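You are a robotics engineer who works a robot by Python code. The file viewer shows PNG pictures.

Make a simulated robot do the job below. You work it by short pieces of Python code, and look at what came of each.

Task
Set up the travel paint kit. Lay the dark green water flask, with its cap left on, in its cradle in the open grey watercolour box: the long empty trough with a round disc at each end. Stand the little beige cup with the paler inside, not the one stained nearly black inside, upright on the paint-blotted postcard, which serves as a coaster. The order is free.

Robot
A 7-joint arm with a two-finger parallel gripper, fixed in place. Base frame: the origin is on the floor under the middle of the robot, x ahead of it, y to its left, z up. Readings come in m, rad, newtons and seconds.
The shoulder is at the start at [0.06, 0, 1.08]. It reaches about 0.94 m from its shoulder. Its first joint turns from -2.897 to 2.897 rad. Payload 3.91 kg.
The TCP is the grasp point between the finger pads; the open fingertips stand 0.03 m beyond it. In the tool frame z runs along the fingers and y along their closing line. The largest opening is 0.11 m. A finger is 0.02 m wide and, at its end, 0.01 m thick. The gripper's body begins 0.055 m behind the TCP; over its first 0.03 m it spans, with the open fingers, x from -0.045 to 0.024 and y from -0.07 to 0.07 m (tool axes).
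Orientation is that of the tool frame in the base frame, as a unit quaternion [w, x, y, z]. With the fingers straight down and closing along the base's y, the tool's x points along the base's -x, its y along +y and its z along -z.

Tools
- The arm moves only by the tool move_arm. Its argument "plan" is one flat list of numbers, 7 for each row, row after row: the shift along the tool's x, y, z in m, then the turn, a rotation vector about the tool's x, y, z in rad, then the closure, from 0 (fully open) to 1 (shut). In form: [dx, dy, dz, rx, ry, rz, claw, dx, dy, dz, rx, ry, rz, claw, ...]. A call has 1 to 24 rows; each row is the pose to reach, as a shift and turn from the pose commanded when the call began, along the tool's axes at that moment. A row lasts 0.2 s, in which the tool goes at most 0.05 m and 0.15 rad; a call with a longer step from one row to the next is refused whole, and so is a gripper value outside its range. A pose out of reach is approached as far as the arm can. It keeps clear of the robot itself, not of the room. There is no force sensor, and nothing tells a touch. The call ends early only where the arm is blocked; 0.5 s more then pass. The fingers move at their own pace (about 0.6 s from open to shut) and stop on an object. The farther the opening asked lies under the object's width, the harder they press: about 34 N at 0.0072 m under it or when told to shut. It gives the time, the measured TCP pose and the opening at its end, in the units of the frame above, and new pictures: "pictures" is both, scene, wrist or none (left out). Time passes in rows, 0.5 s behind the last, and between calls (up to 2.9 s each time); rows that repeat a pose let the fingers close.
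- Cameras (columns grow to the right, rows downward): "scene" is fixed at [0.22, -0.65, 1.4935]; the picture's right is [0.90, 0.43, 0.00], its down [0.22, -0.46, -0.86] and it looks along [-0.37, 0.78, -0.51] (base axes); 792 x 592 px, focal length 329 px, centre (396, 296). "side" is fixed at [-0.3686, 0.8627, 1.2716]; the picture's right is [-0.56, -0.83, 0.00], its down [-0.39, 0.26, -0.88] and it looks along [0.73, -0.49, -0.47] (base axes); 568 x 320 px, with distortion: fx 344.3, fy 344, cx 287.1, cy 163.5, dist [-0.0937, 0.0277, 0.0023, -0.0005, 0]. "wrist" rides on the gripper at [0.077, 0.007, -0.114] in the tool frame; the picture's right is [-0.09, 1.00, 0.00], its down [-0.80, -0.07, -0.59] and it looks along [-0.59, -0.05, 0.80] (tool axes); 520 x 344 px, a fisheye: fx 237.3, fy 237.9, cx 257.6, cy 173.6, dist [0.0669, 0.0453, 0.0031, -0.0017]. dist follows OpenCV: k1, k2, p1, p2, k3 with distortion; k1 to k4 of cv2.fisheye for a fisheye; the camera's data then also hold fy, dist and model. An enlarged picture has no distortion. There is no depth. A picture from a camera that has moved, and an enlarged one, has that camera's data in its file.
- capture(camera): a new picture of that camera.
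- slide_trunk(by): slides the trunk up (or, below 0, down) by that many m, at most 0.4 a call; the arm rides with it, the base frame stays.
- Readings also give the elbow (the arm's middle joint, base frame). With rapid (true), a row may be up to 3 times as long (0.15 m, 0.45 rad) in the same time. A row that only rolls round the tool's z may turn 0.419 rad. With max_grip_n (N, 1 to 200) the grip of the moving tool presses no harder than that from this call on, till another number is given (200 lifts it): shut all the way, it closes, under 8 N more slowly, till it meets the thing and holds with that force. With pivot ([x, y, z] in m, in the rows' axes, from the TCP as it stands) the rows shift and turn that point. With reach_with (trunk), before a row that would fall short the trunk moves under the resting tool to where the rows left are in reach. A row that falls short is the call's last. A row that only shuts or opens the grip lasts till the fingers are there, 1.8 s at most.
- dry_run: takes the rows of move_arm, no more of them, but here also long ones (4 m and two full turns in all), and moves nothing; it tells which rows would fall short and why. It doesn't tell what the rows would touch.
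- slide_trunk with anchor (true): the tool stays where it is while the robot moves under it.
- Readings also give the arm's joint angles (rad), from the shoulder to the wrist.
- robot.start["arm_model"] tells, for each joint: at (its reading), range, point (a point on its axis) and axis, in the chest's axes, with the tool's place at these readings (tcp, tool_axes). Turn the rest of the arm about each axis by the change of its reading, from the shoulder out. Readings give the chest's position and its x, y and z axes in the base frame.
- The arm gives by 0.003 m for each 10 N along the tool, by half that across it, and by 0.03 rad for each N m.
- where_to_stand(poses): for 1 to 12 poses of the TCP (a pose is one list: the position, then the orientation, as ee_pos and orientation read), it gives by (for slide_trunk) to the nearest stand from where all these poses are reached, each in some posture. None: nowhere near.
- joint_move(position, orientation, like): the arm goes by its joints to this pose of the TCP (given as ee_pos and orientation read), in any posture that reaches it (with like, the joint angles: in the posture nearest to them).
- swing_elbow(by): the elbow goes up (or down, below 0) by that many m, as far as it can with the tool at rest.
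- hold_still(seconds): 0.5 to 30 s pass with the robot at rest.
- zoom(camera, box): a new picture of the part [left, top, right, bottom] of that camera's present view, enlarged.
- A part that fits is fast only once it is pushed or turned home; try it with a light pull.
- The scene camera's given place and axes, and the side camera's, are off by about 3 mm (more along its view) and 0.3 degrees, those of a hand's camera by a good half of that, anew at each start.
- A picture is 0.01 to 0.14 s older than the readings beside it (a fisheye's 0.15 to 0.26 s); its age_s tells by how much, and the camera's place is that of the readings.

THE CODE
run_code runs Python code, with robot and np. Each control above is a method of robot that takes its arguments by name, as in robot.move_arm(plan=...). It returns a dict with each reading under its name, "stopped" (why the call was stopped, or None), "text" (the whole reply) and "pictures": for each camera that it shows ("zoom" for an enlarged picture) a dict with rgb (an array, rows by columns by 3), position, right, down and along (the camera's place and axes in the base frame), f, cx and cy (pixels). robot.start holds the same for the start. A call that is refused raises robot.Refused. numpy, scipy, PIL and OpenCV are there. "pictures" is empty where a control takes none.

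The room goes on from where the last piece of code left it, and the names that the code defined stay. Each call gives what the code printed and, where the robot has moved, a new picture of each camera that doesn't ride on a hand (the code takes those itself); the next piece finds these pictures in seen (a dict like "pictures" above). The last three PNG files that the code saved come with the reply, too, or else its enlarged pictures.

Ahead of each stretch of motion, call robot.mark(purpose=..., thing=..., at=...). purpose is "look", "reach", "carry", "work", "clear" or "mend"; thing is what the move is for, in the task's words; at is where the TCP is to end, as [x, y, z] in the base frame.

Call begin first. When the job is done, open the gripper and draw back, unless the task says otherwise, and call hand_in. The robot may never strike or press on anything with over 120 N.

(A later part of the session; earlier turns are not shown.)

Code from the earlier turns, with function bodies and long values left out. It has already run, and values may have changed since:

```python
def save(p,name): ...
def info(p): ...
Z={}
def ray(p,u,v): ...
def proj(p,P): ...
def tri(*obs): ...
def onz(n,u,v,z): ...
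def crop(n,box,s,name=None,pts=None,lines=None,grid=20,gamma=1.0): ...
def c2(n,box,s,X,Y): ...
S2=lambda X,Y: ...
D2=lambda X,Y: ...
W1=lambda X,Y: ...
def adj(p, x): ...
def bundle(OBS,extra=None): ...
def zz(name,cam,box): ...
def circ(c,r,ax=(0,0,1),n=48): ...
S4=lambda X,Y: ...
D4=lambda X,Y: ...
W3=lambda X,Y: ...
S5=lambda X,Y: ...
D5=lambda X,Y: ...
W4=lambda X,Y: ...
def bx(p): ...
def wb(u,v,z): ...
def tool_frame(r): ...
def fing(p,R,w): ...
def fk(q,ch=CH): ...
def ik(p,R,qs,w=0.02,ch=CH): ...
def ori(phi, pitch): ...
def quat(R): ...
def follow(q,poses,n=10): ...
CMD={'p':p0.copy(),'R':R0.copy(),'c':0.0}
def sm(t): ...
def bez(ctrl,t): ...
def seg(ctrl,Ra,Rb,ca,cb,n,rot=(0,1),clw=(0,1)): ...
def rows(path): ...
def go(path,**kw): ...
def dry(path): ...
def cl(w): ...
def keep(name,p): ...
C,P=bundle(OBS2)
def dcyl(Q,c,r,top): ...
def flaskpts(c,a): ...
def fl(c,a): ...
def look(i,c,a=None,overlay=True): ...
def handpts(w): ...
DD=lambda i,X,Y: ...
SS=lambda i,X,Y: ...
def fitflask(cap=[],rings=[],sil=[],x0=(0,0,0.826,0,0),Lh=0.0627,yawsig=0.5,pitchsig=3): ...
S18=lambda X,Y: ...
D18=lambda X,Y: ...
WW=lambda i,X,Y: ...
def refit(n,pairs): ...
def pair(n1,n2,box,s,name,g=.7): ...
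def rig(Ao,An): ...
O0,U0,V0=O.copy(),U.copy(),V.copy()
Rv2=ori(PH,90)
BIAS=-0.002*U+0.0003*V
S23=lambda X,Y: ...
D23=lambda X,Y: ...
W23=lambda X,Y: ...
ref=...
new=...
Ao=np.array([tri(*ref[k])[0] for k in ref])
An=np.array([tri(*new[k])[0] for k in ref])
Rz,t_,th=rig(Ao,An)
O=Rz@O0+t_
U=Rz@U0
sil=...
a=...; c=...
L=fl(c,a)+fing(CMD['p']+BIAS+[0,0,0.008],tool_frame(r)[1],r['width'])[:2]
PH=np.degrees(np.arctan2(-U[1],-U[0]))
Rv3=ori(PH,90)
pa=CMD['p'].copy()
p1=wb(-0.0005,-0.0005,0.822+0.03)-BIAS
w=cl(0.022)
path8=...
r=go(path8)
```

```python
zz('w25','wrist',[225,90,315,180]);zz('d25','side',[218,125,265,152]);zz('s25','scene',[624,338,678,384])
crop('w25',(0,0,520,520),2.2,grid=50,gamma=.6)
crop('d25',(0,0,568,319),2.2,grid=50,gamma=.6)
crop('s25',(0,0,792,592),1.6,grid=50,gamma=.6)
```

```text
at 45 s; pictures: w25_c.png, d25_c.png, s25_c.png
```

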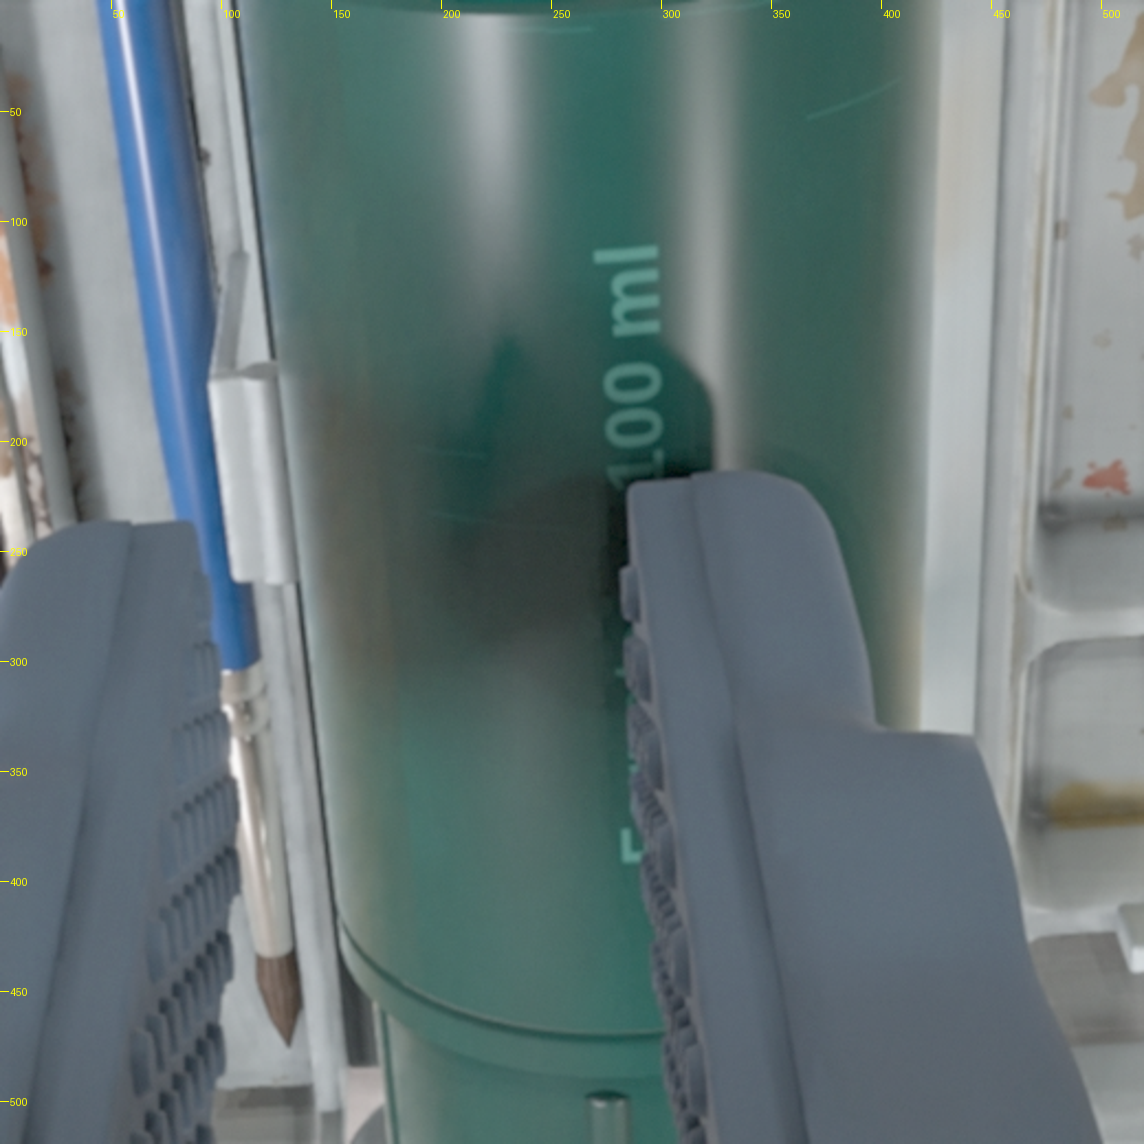

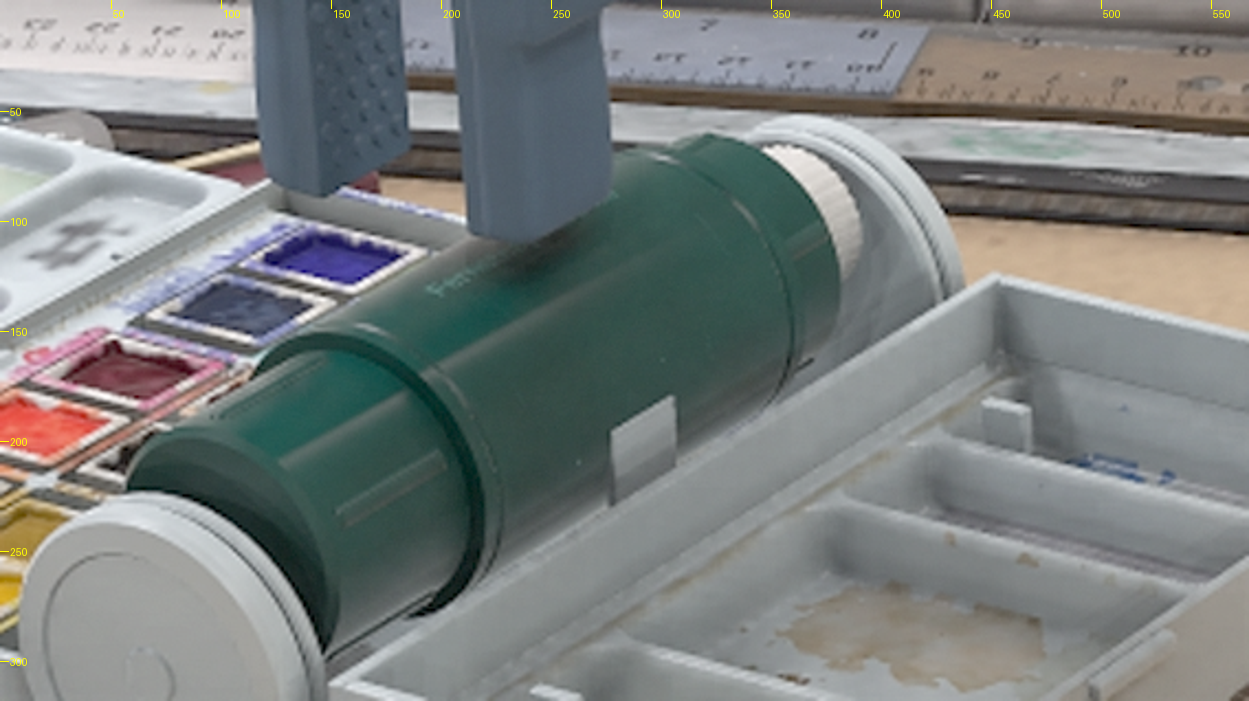

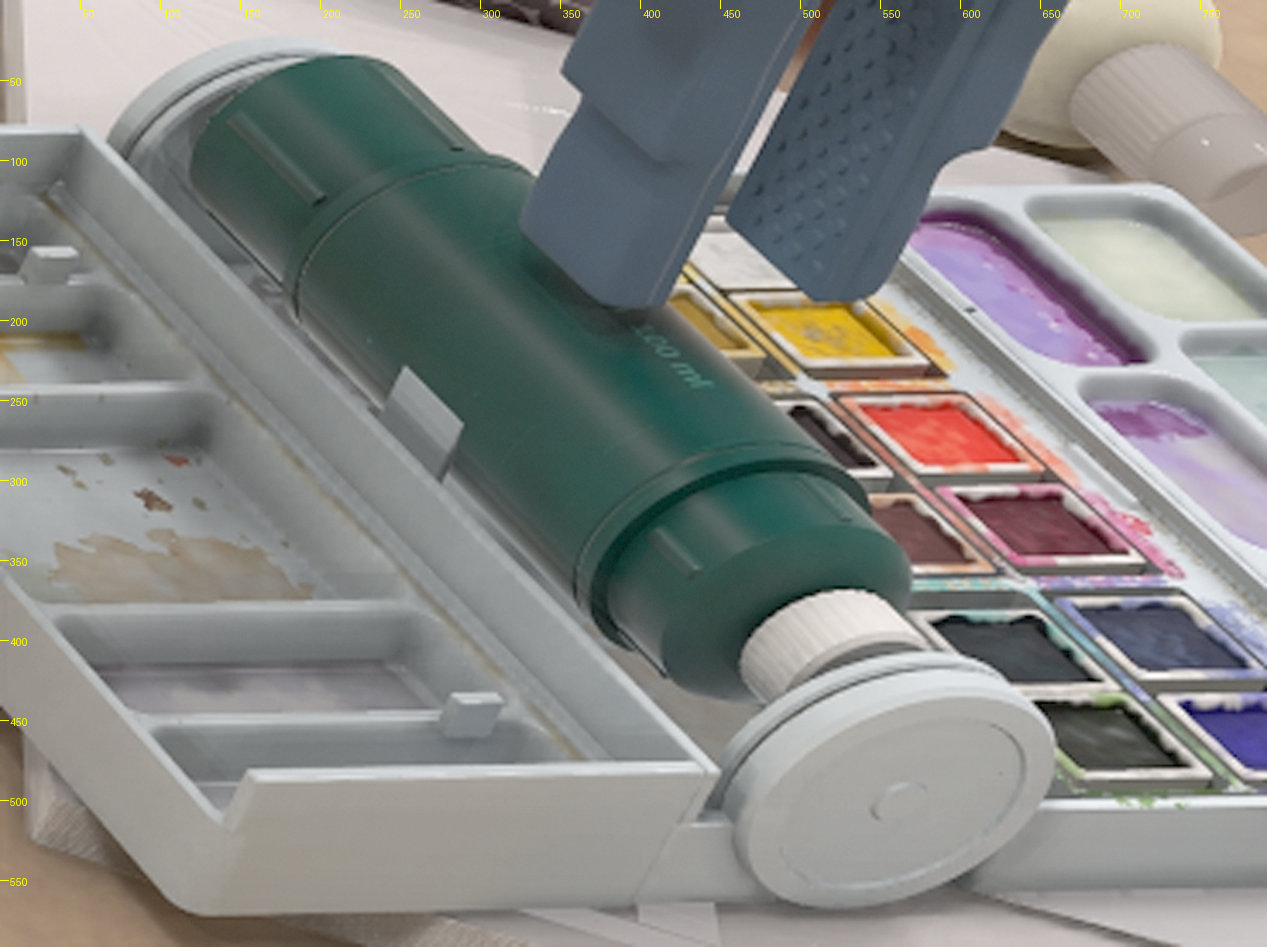

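```python
S25=lambda X,Y:c2('s25',(0,0),1.6,X,Y);D25=lambda X,Y:c2('d25',(0,0),2.2,X,Y);W25=lambda X,Y:c2('w25',(0,0),2.2,X,Y)
new={'A':[S25(717,770),D25(996,275)],'B':[S25(79,125),D25(332,681)],'pegA':[S25(476,697),D25(1008,403)],'pegB':[S25(55,251),D25(556,689)]}
An=np.array([tri(*new[k])[0] for k in ref]);print((An-Ao).round(4))
Rz,t_,th=rig(Ao,An);O=Rz@O0+t_;U=Rz@U0;V=Rz@V0;print('turn deg',np.degrees(th),'shift',(O-O0)@U0,(O-O0)@V0,O)
for k,o in {'clipA':[S25(463,426),D25(673,395)],'clipB':[S25(404,366),D25(611,432)]}.items(): print(k,bx(tri(*o)[0]),tri(*o)[1])
refit('w24',[(Rz@P['pegA']+t_,WW(24,923,240)),(Rz@P['pegB']+t_,WW(24,861,843)),(Rz@P['LB']+t_,WW(24,1128,945)),(Rz@P['A']+t_,WW(24,815,50))])
Z['w25']=dict(Z['w25'],**{k:Z['w24'][k] for k in('position','right','down','along')})
print('P bead in',bx(onz(*W25(279,368),0.7937)),'P outer',bx(onz(*W25(210,378),0.7945)))
sil=[S25(330,360),S25(540,555),S25(520,168),S25(760,400),D25(400,285),D25(620,160),D25(560,522),D25(730,432),W25(247,60),W25(310,640),W25(940,100),W25(922,680)]
c,a=fitflask(sil=sil,rings=[(S25(340,56),-.0617,.0172),(S25(235,97),-.0617,.0172),(S25(190,165),-.0617,.0172),(WW(24,618,157),.0627,.0105)],x0=(0,-0.002,0.794,0,0),yawsig=3)
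print('tip',bx(CMD['p']+BIAS-[0,0,.03]))
L=fl(c,a)+fing(CMD['p']+BIAS,tool_frame(r)[1],r['width'])[:2]
crop('w24',(0,0,520,520),2.2,grid=50,gamma=.6,lines=L+[circ(wb(-0.0675,0,0.7835),0.021,U)])
crop('d25',(0,0,568,319),2.2,grid=50,gamma=.6,lines=L)
crop('s25',(0,0,792,592),1.6,grid=50,gamma=.6,lines=L)
# sketch pad corners, to see that the trough is still well supported
for k,uv in {'c1':(135,147),'c2':(141,430),'c3':(550,552)}.items(): print('pad',k,bx(onz('s2',*uv,0.7605)))
```

```text
[[-0.0202 -0.009   0.0002]
 [-0.0132 -0.0047  0.0003]
 [-0.0196 -0.0077 -0.0002]
 [-0.015  -0.0054  0.0001]]
turn deg -3.0793404765877264 shift 0.0005420323934918321 -0.018141308577106347 [0.61096951 0.40569711 0.        ]
clipA [ -7.2 -22.  794.1] [0.1, 0.1]
clipB [  6.5 -22.  794.2] [0.1, 0.1]
[ 0.0007 -0.0009 -0.0005  0.0008 -0.0002 -0.0005] [-0.4 -0.2  0.4  0.7 -0.3 -0.5  0.3 -0.1  0.3 -0.5 -0.3  0.2 -0.1 -0.1]
P bead in [ -6.1  17.5 793.7] P outer [ -6.1  21.8 794.5]
centre [ -1.1  -2.5 794.3] yaw/pitch deg [0.16 0.01] cap [-63.8  -2.3 794.4] bottom [ 61.6  -2.7 794.3] res [ 0.1  0.2  0.   0.2  0.6 -1.3 -0.1 -0.5 -0.5 -0.6 -1.4  0.4  0.4  0.4
  0.4  0.4  0.   0. ]
tip [ -0.9   9.1 822. ]
pad c1 [168.   29.4 760.5]
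pad c2 [ -53.5 -105.3  760.5]
pad c3 [-132.9   33.   760.5]
at 45 s; pictures: w24_c.png, d25_c.png, s25_c.png
```

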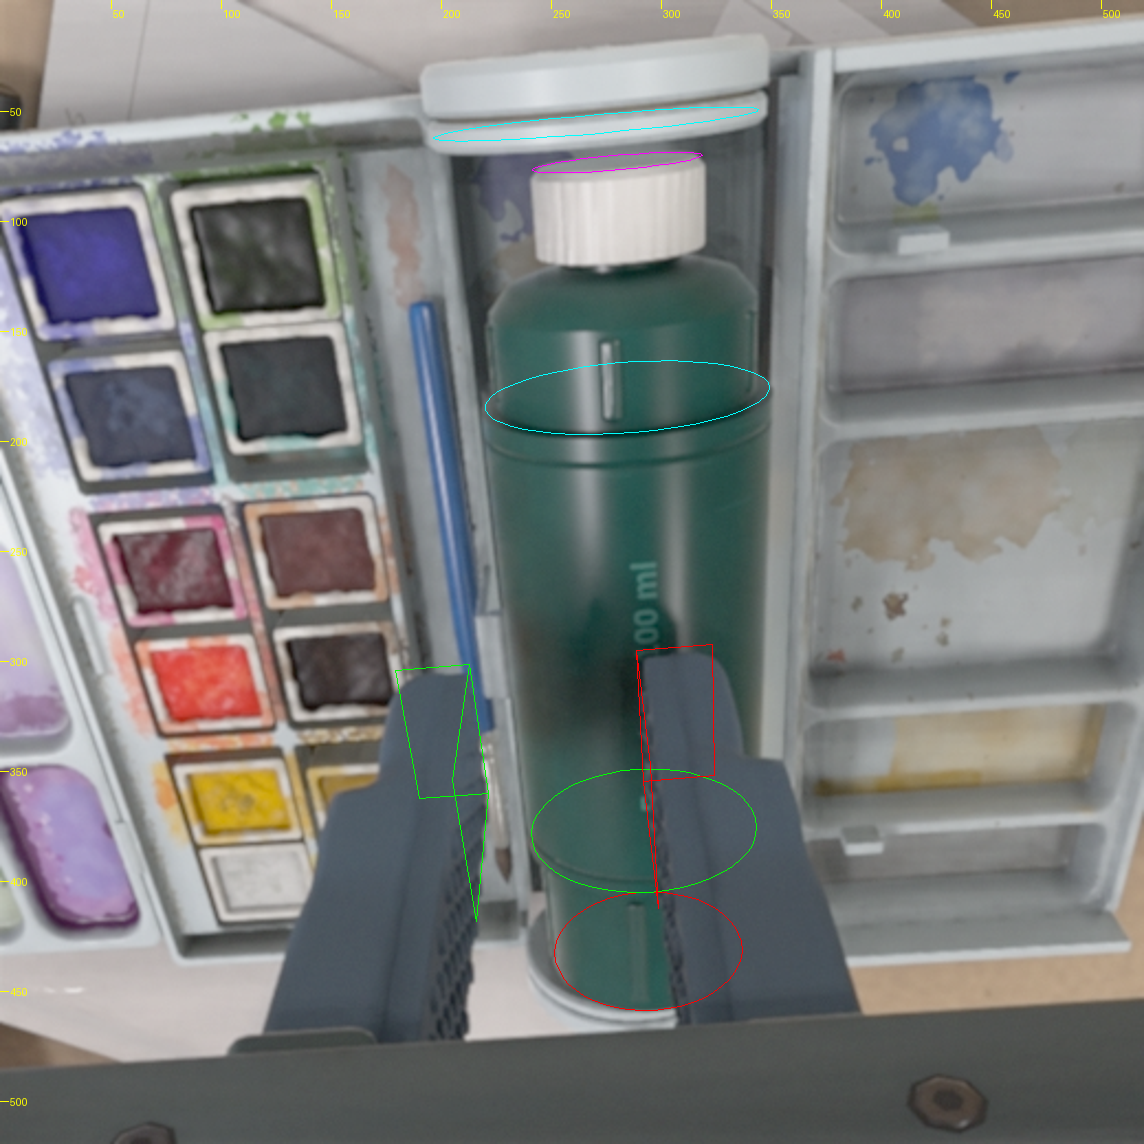

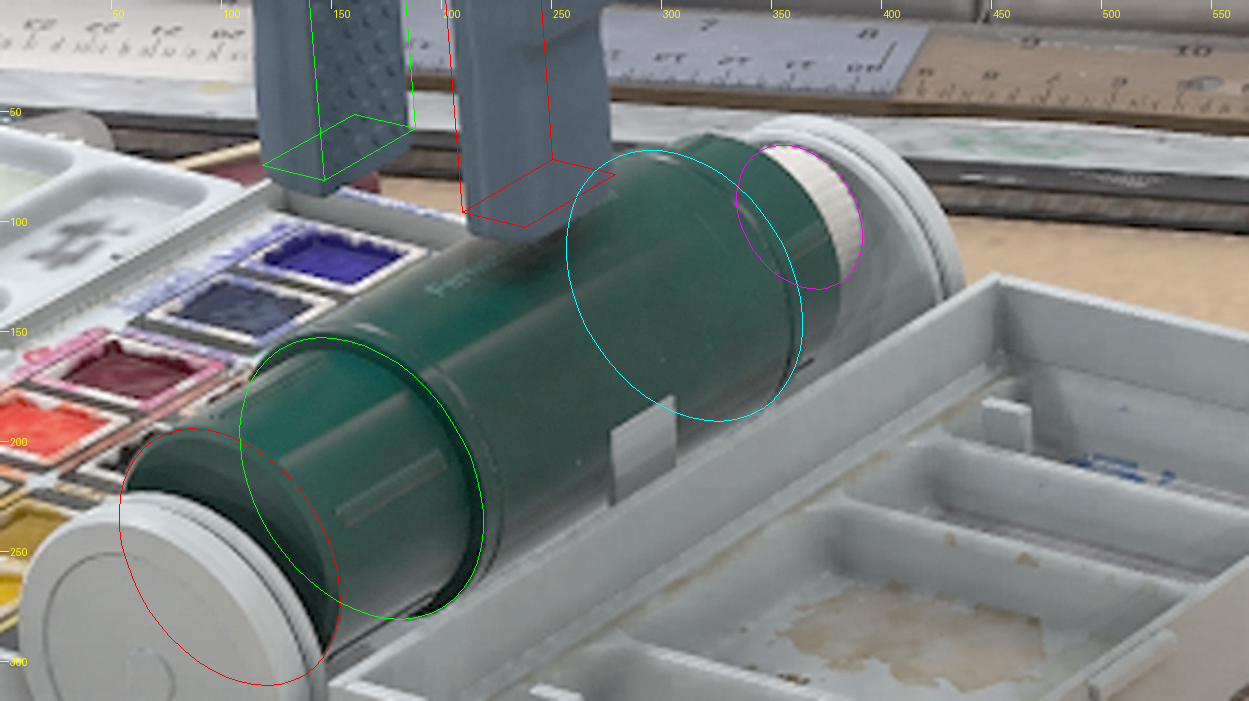

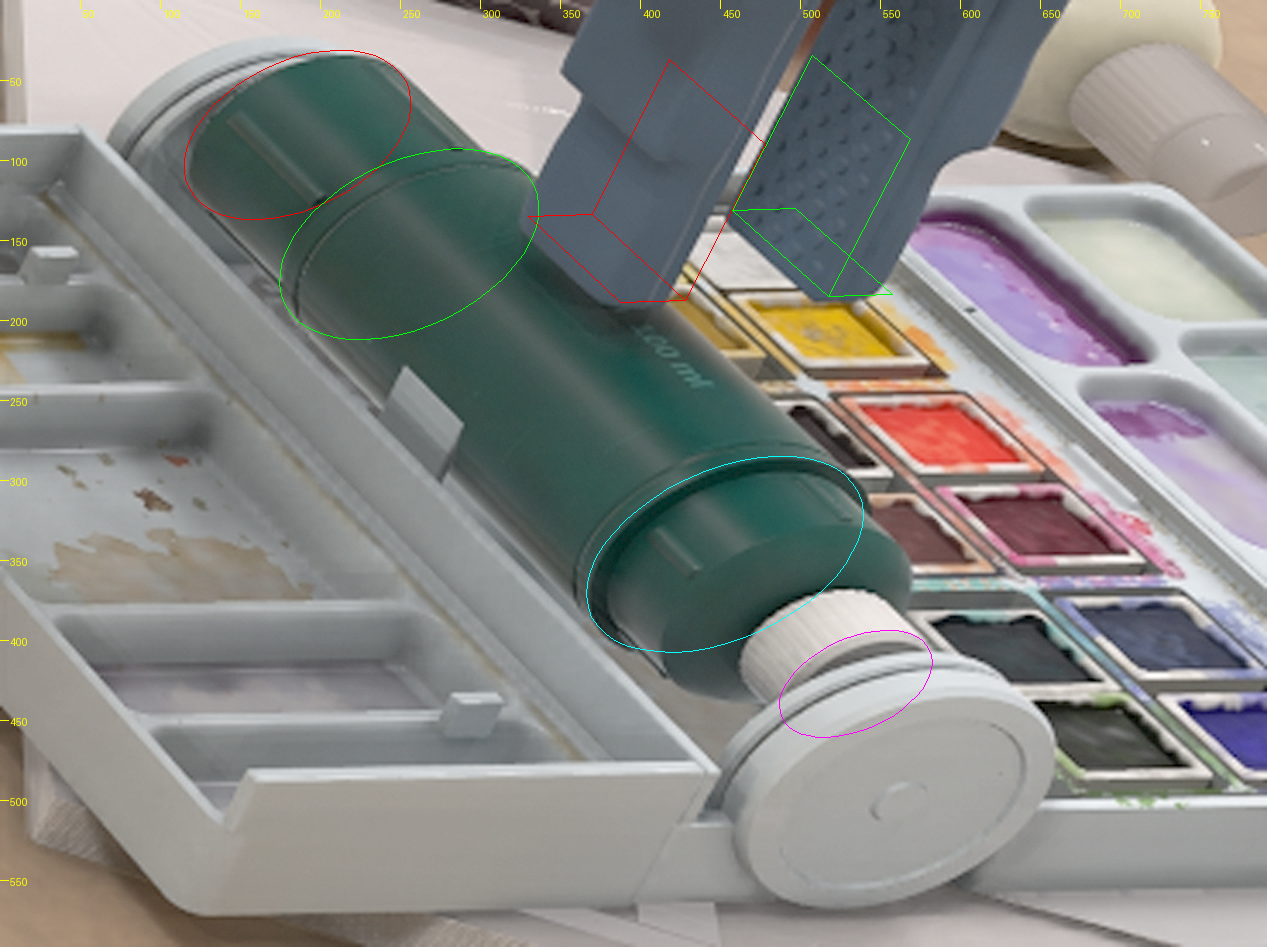

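```python
PH=np.degrees(np.arctan2(-U[1],-U[0]));Rv4=ori(PH,90)
BIAS=-0.001*U+np.array([0,0,-0.0015])
def tip(u,v,z): return wb(u,v,z+0.03)-BIAS
pa=CMD['p'].copy();w=cl(0.022)
robot.mark(purpose='work',thing='dark green water flask',at=[float(a) for a in tip(-0.0005,0.0005,0.7975)])
path9=[((pa+tip(-0.0005,-0.0025,0.820))/2,Rv4,w),(tip(-0.0005,-0.0022,0.819),Rv4,w),(tip(-0.0005,-0.0025,0.8155),Rv4,w),(tip(-0.0005,-0.0025,0.812),Rv4,w)]
path9+=[(tip(-0.0005,-0.0025+0.003*t,0.812-0.0145*t),Rv4,w) for t in(0.17,0.34,0.5,0.66,0.8,0.92,1.0)]
r=go(path9)
look(26,wb(-0.001,0,0.7835))
```

```text
stopped None pos [0.6105 0.4048 0.8395] err mm [-0.7 -1.6 10.5] rot err [ 0.0011  0.0017 -0.0019] w 0.0228 q [-0.478, 1.206, 0.368, 0.929, -0.393, 1.068, -1.213] t 46.8
at 47 s; pictures: scene, side, w26_c.png, d26_c.png, s26_c.png
```

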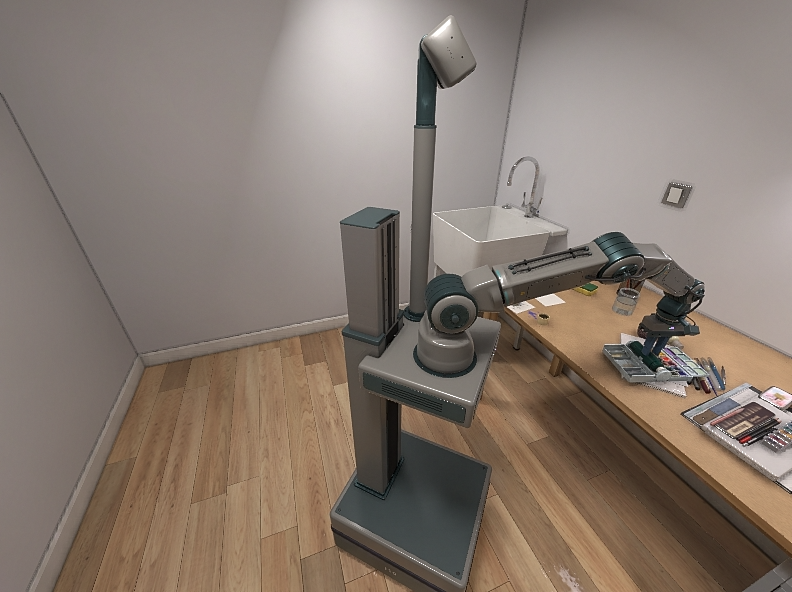

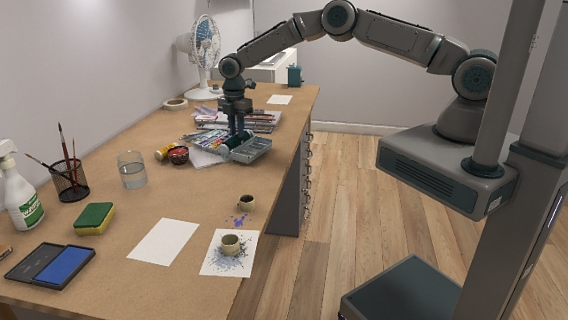

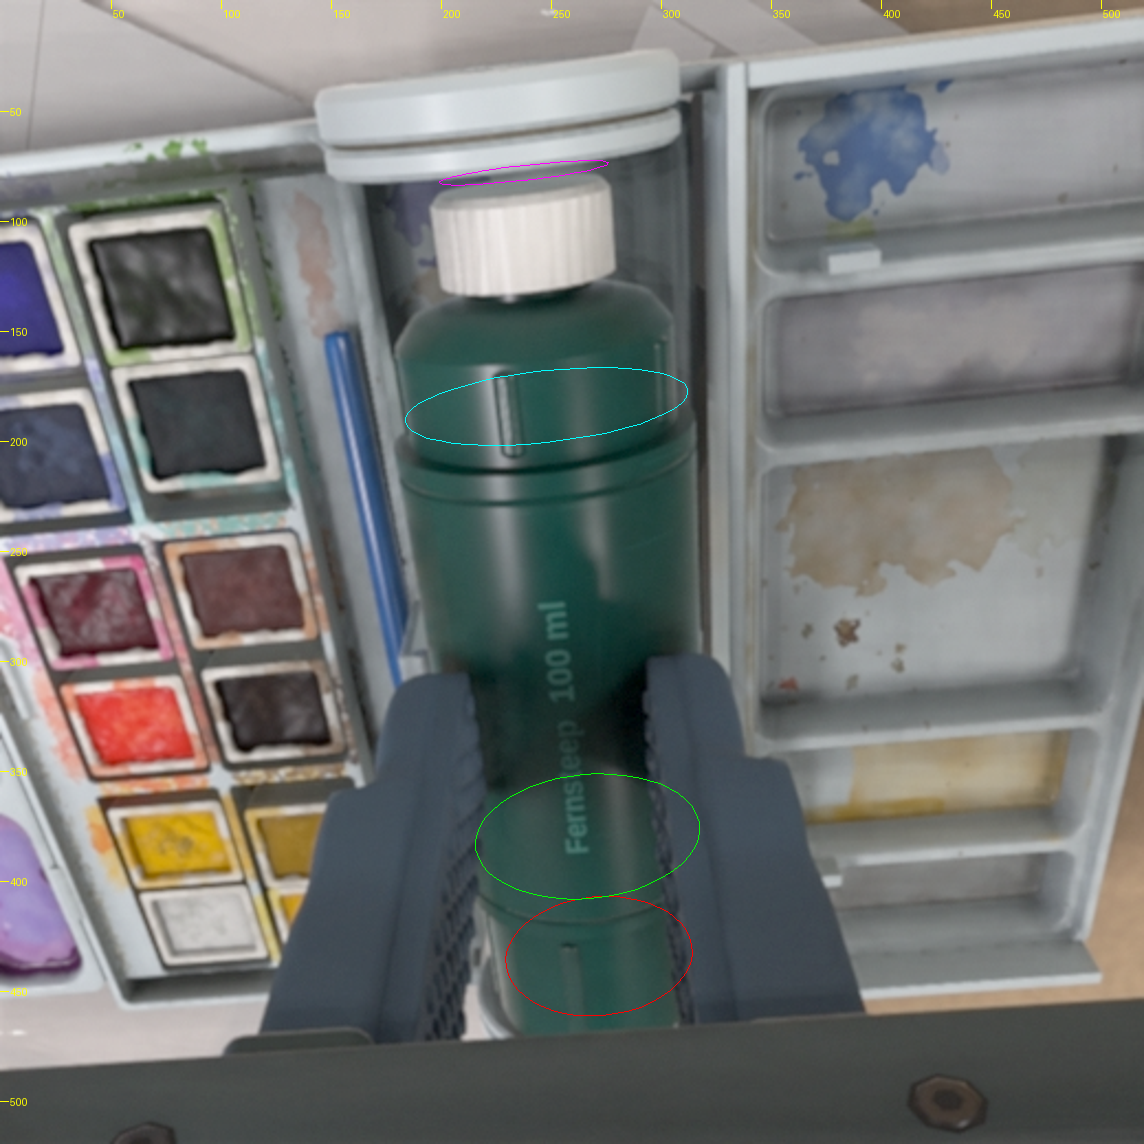

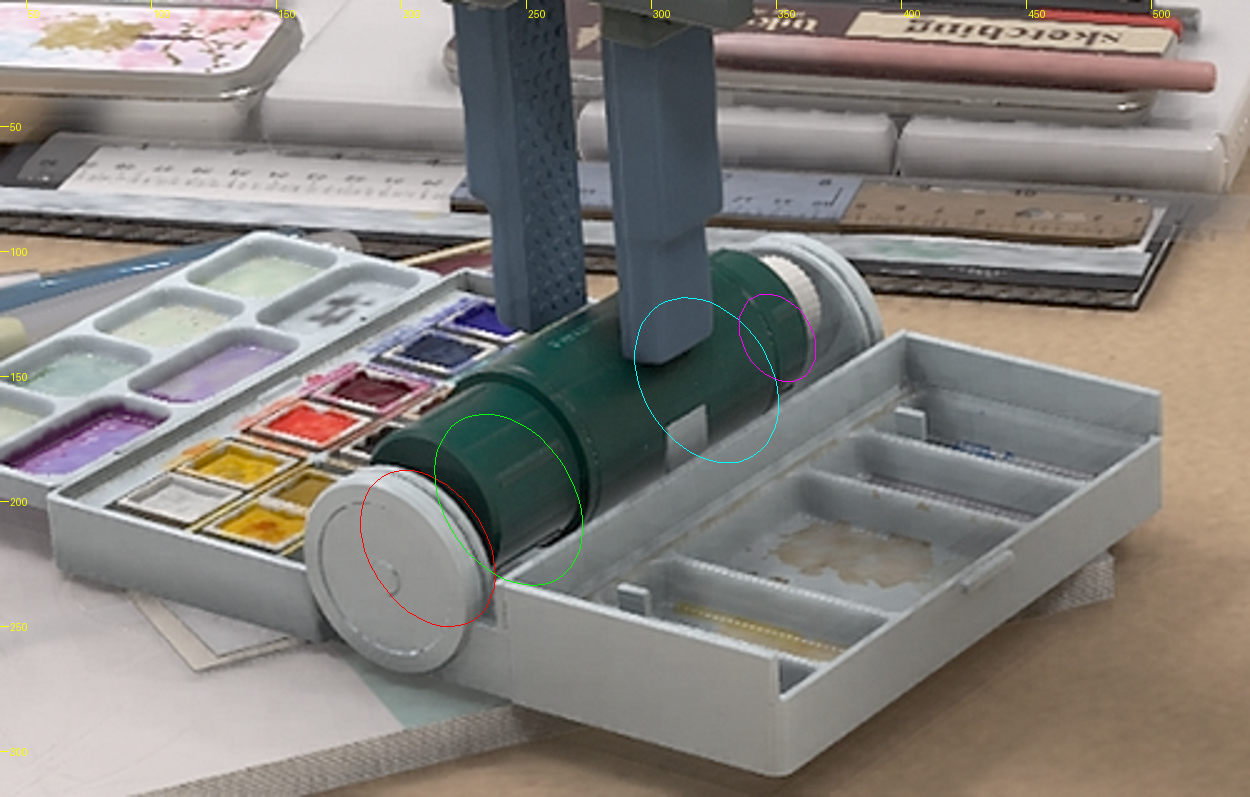

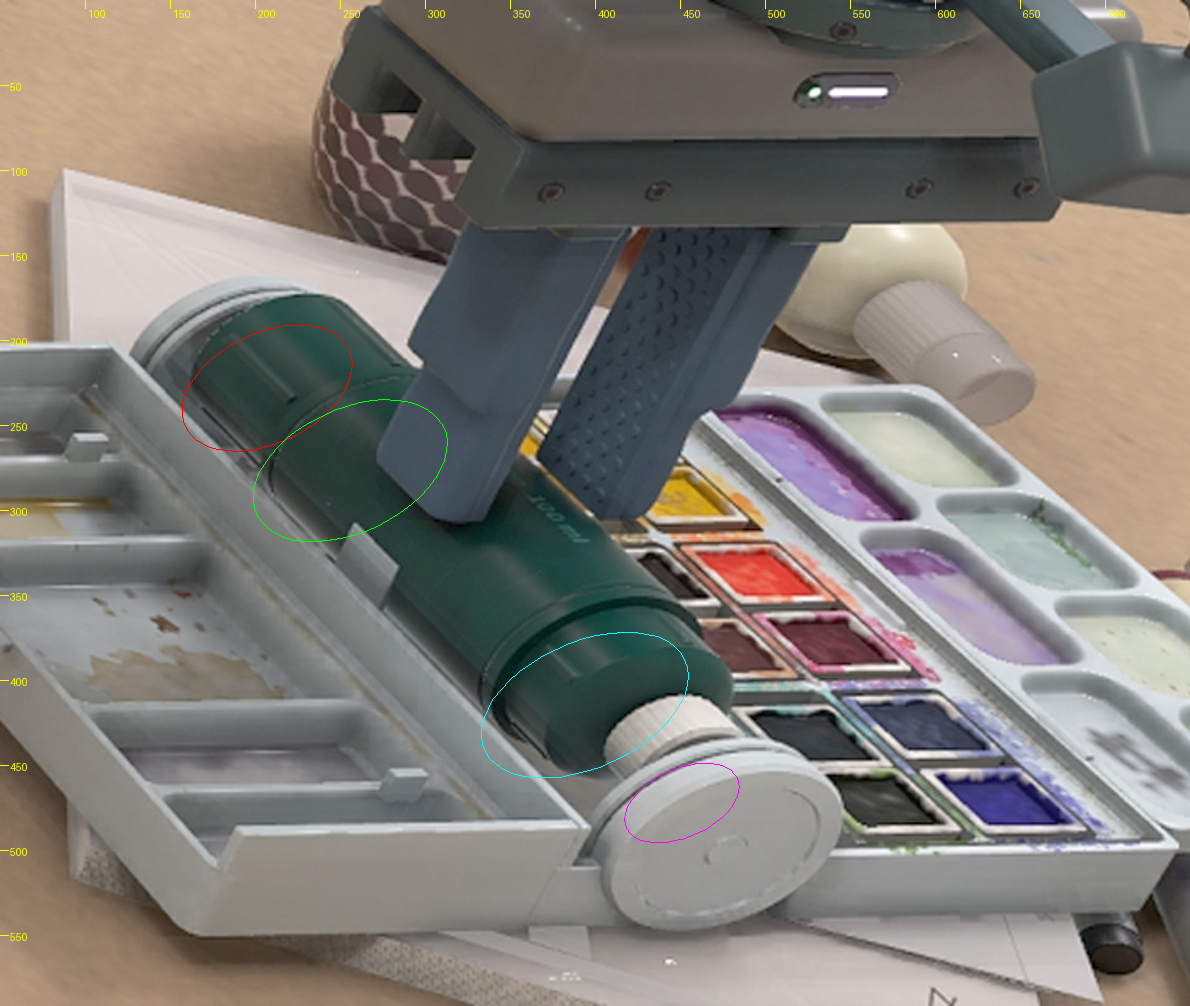

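```python
zz('d27','side',[218,125,265,152]);zz('s27','scene',[624,338,678,384]);zz('w27','wrist',[205,60,305,160])
L=fl(wb(-0.0011,-0.0025,0.7943),-U)+fing(CMD['p']+BIAS+[0,0,0.012],tool_frame(r)[1],r['width'])[:2]
crop('d27',(0,0,568,319),2.2,grid=50,gamma=.55,lines=L[4:])
crop('s27',(0,0,792,592),1.6,grid=50,gamma=.55,lines=L[4:])
crop('w27',(0,0,520,520),2.2,grid=50,gamma=.55)
print(r['text'])
```

```text
clock: 46.8
ee_pos: [0.6105, 0.4048, 0.8395]
orientation: [0.0, 0.849, -0.529, -0.001]
width: 0.0228
joint angles: [-0.478, 1.206, 0.368, 0.929, -0.393, 1.068, -1.213]
elbow: [0.377, 0.1813, 1.1792]
joints allow a turn about the tool's z of: [4.712, -1.92]
trunk travel left (down, up): [-0.525, 0.085]
chest position: [-0.0022, -0.0003, 1.079]
chest axes: [[1.0, -0.0001, 0.0015], [0.0001, 1.0, 0.001], [-0.0015, -0.001, 1.0]]
at 47 s; pictures: d27_c.png, s27_c.png, w27_c.png
```

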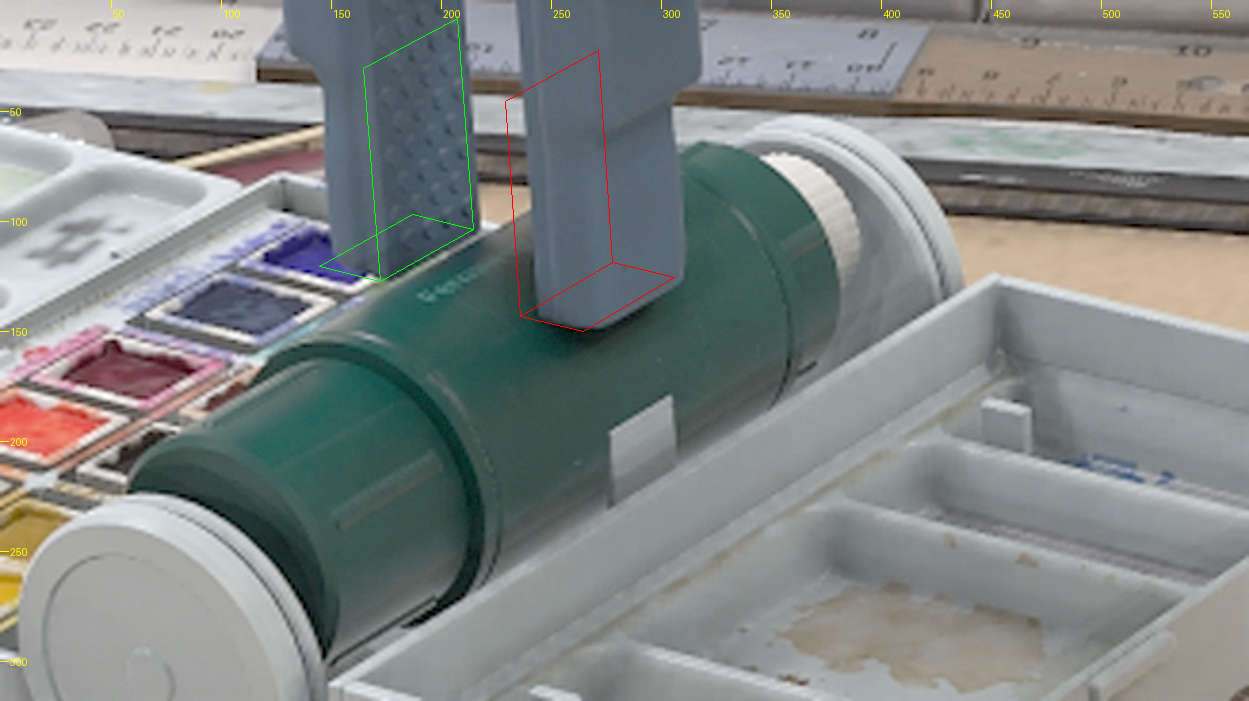

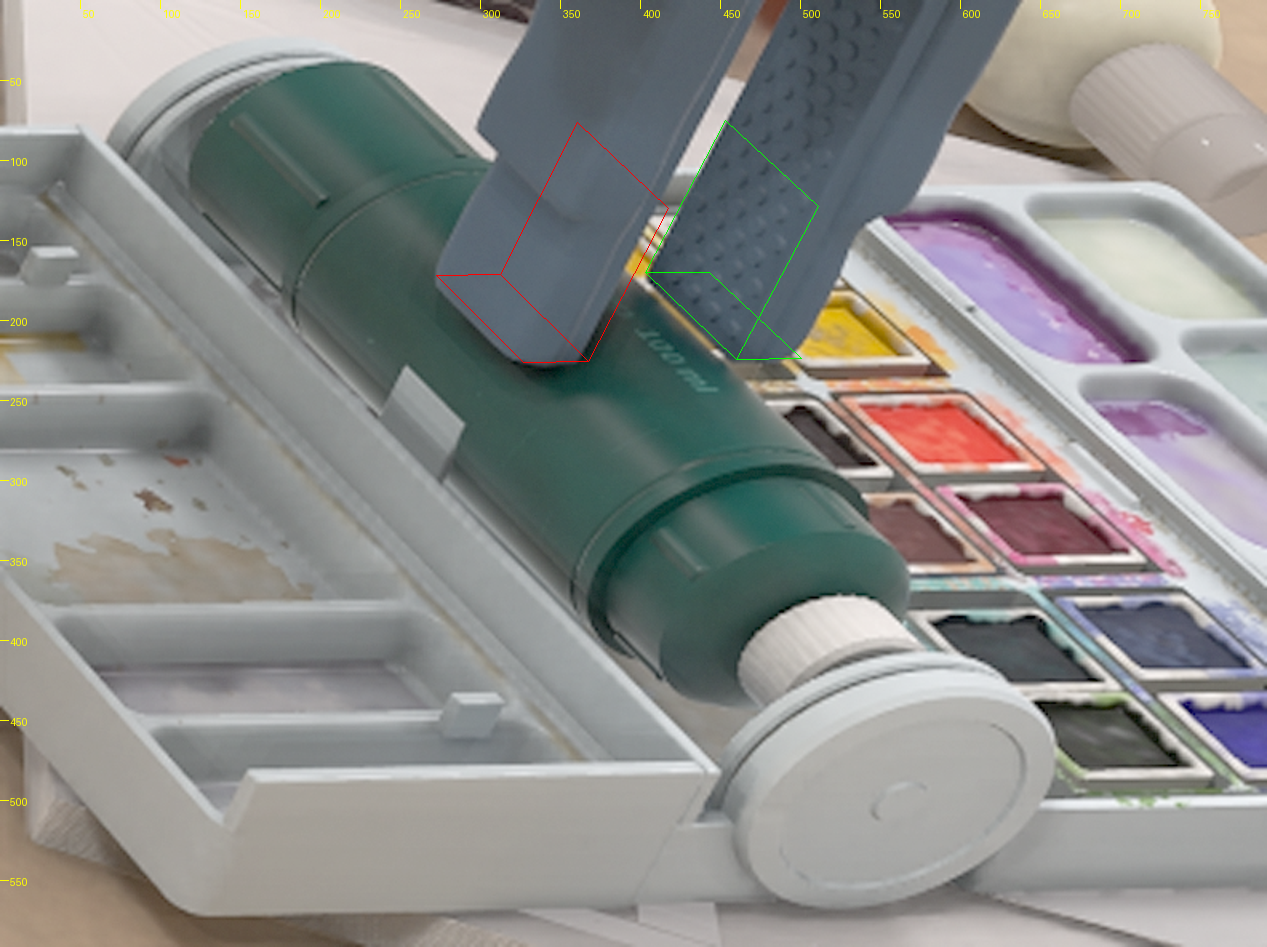

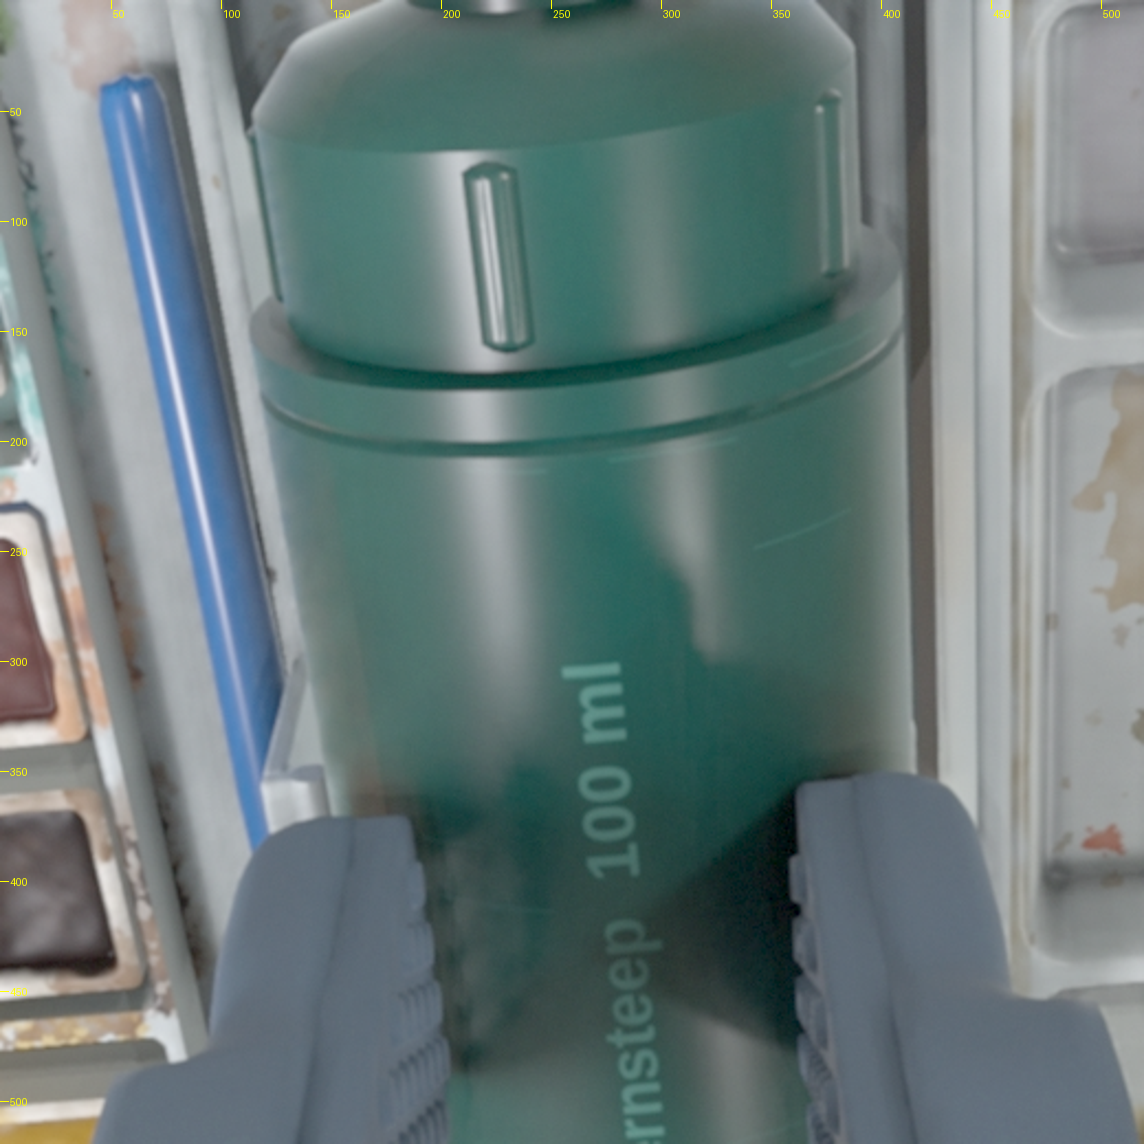

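```python
Oc,Uc,Vc=O.copy(),U.copy(),V.copy();O,U,V=O0,U0,V0
refit('w12',[(P['pegA'],WW(12,843,364)),(P['pegB'],WW(12,801,874)),(P['B'],WW(12,724,987)),(P['LB'],WW(12,1049,965)),(P['A'],WW(12,730,203))])
for k,o in {'brush ferrule':[S5(612,378),W4(820,675),WW(12,415,792)],'brush end':[D5(500,346),WW(12,349,424)],
  'rib P A inner':[S5(752,685),WW(12,488,476)],'rib P A outer top':[S5(813,648),D5(505,405),WW(12,430,484)],
  'floor stain':[S5(760,608),D5(485,432)],'floor blob':[W4(443,643),WW(12,539,547)],'wall top B':[S5(372,212),W4(1062,510)]}.items():
    p_,e=tri(*o);print(k,bx(p_),e)
print('rib L',bx(onz(*WW(12,612,462),0.7645)),bx(onz(*WW(12,666,476),0.7697)))
L=[[wb(u,v,0.7640) for u,v in[(-67,-20),(67,-20),(67,20),(-67,20),(-67,-20)]],circ(wb(-0.0325,0,0.7835),0.0195,U)]
L[0]=[wb(u/1000,v/1000,0.7630) for u,v in[(-67,-20),(67,-20),(67,20),(-67,20),(-67,-20)]]
crop('s5',(100,80,600,500),2.4,grid=50,gamma=.7,lines=L)
crop('w12',(130,60,400,380),3.6,grid=50,gamma=.8,lines=L)
crop('w10',(340,170,520,300),6,grid=20,gamma=.8)
O,U,V=Oc,Uc,Vc
```

```text
[ 0.0026  0.0002 -0.0008  0.0006  0.0009  0.0002] [ 0.4 -1.5  0.4  2.4 -1.4 -0.8  0.4 -1.2  0.1  1.   1.3  0.1 -0.4  0.2
  0.2  0. ]
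brush ferrule [ 25.3  30.2 772.9] [0.7, 0.5, 1.0]
brush end [-45.   28.2 771.9] [0.1, 0.1]
rib P A inner [-32.7   9.4 764.3] [1.3, 1.3]
rib P A outer top [-32.8  18.3 769.6] [0.2, 0.6, 0.7]
floor stain [-24.   16.5 769.8] [0.1, 0.1]
floor blob [-18.5   1.6 764.5] [0.4, 0.4]
wall top B [ 65.   20.2 773.7] [0.2, 0.2]
rib L [-32.  -11.5 764.5] [-31.1 -20.  769.7]
at 47 s; pictures: s5_c.png, w12_c.png, w10_c.png
```

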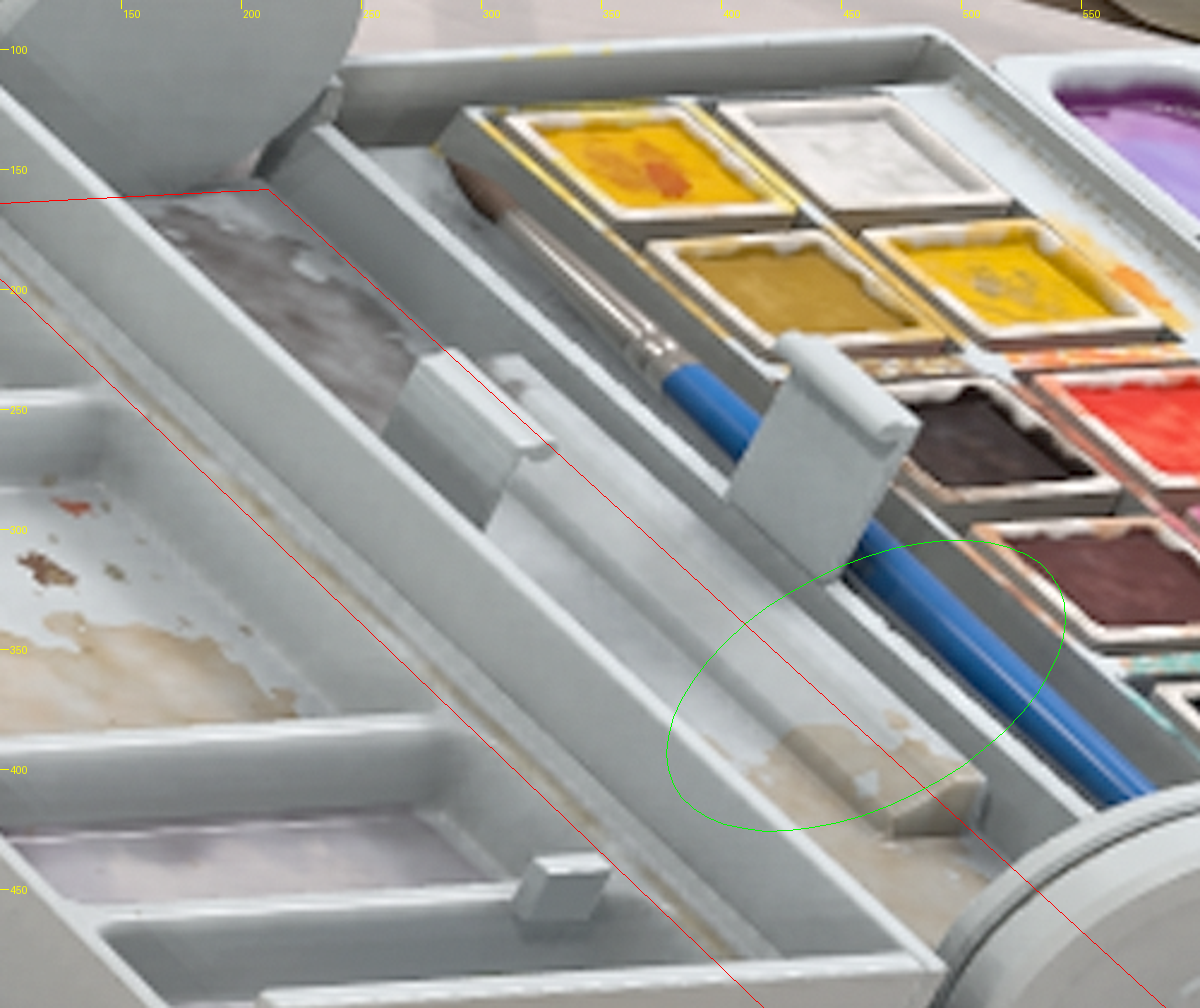

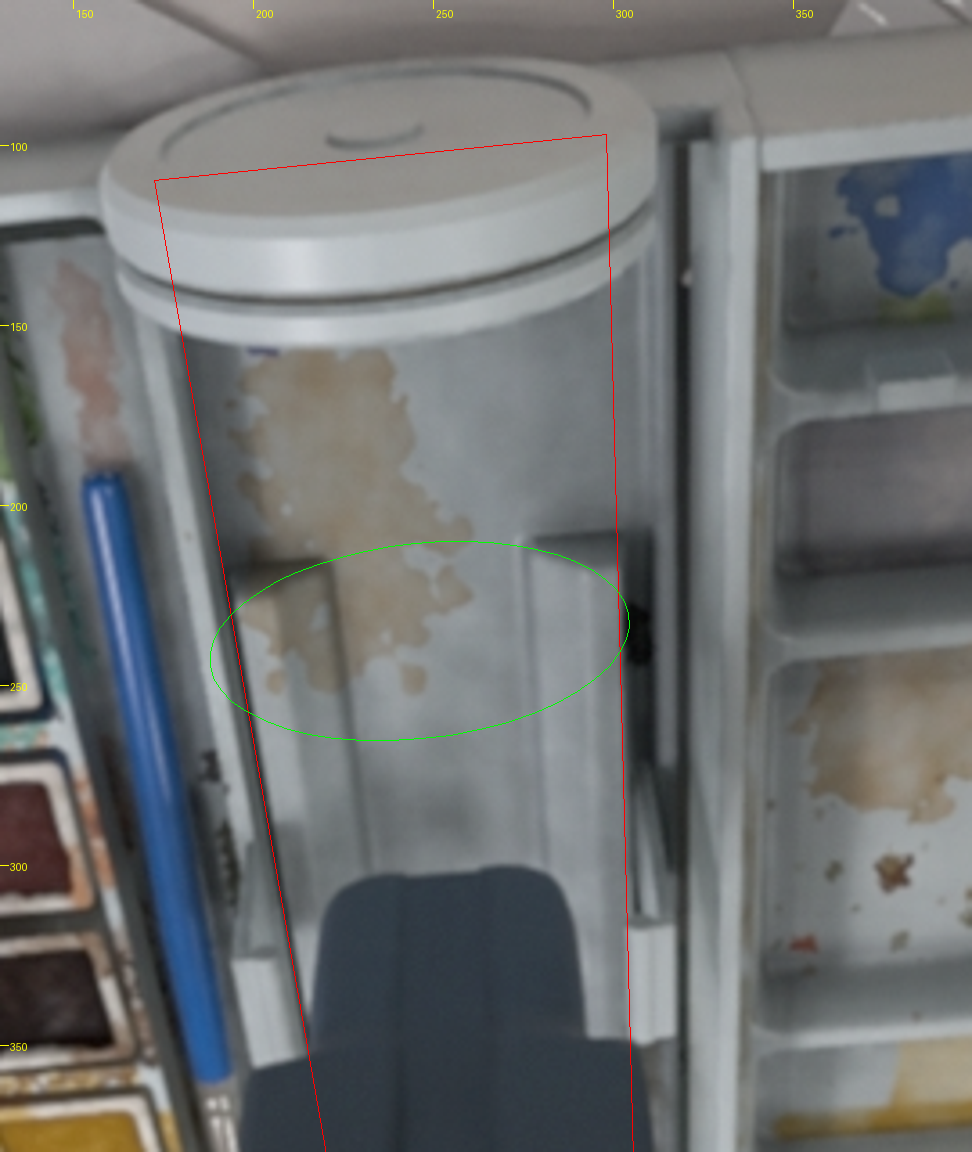

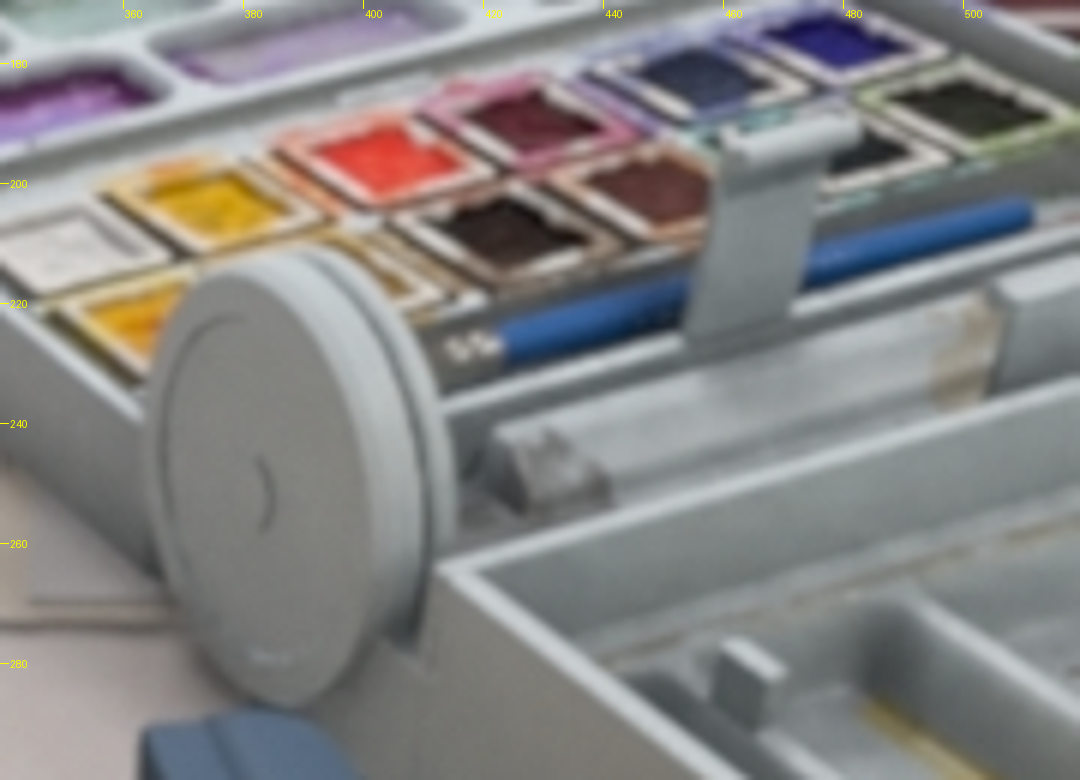

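```python
robot.mark(purpose='mend',thing='dark green water flask',at=[float(a) for a in tip(-0.0005,0.0015,0.8005)])
w=cl(0.022)
up=[(tip(-0.0005,v,z),Rv4,w) for v,z in[(-0.0005,0.803),(-0.002,0.809),(-0.0025,0.815),(-0.003,0.819),(-0.0045,0.819)]]
shut=[(tip(-0.0005,-0.0055,0.819),Rv4,1.0),(tip(-0.0005,-0.0055,0.8175),Rv4,1.0),(tip(-0.0005,-0.0055,0.8145),Rv4,1.0)]
press=[(tip(-0.0005,-0.0055+0.007*max(0,(t-0.1)/0.9),0.8145-0.014*t),Rv4,1.0) for t in(0.13,0.26,0.39,0.52,0.65,0.77,0.87,0.95,1.0)]
r=go(up+shut+press)
def look2(i,L=None):
    zz('d%d'%i,'side',[218,125,265,152]);zz('s%d'%i,'scene',[624,338,678,384]);zz('w%d'%i,'wrist',[160,20,360,220])
    crop('d%d'%i,(0,0,568,319),2.2,grid=50,gamma=.55,lines=L)
    crop('s%d'%i,(0,0,792,592),1.6,grid=50,gamma=.55,lines=L)
    crop('w%d'%i,(0,0,520,520),2.2,grid=50,gamma=.6)
look2(28,fl(wb(-0.001,0,0.783),-U))
print(r['chest position'],r['chest axes'])
```

```text
stopped None pos [0.6143 0.4083 0.8416] err mm [2.2 1.5 9.6] rot err [ 0.006  -0.0131 -0.0019] w 0.0003 q [-0.482, 1.204, 0.365, 0.927, -0.396, 1.058, -1.21] t 50.8
[-0.0018, -0.0001, 1.0789] [[1.0, 0.0001, 0.0012], [-0.0001, 1.0, 0.0007], [-0.0012, -0.0007, 1.0]]
at 52 s; pictures: scene, side, d28_c.png, s28_c.png, w28_c.png
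```

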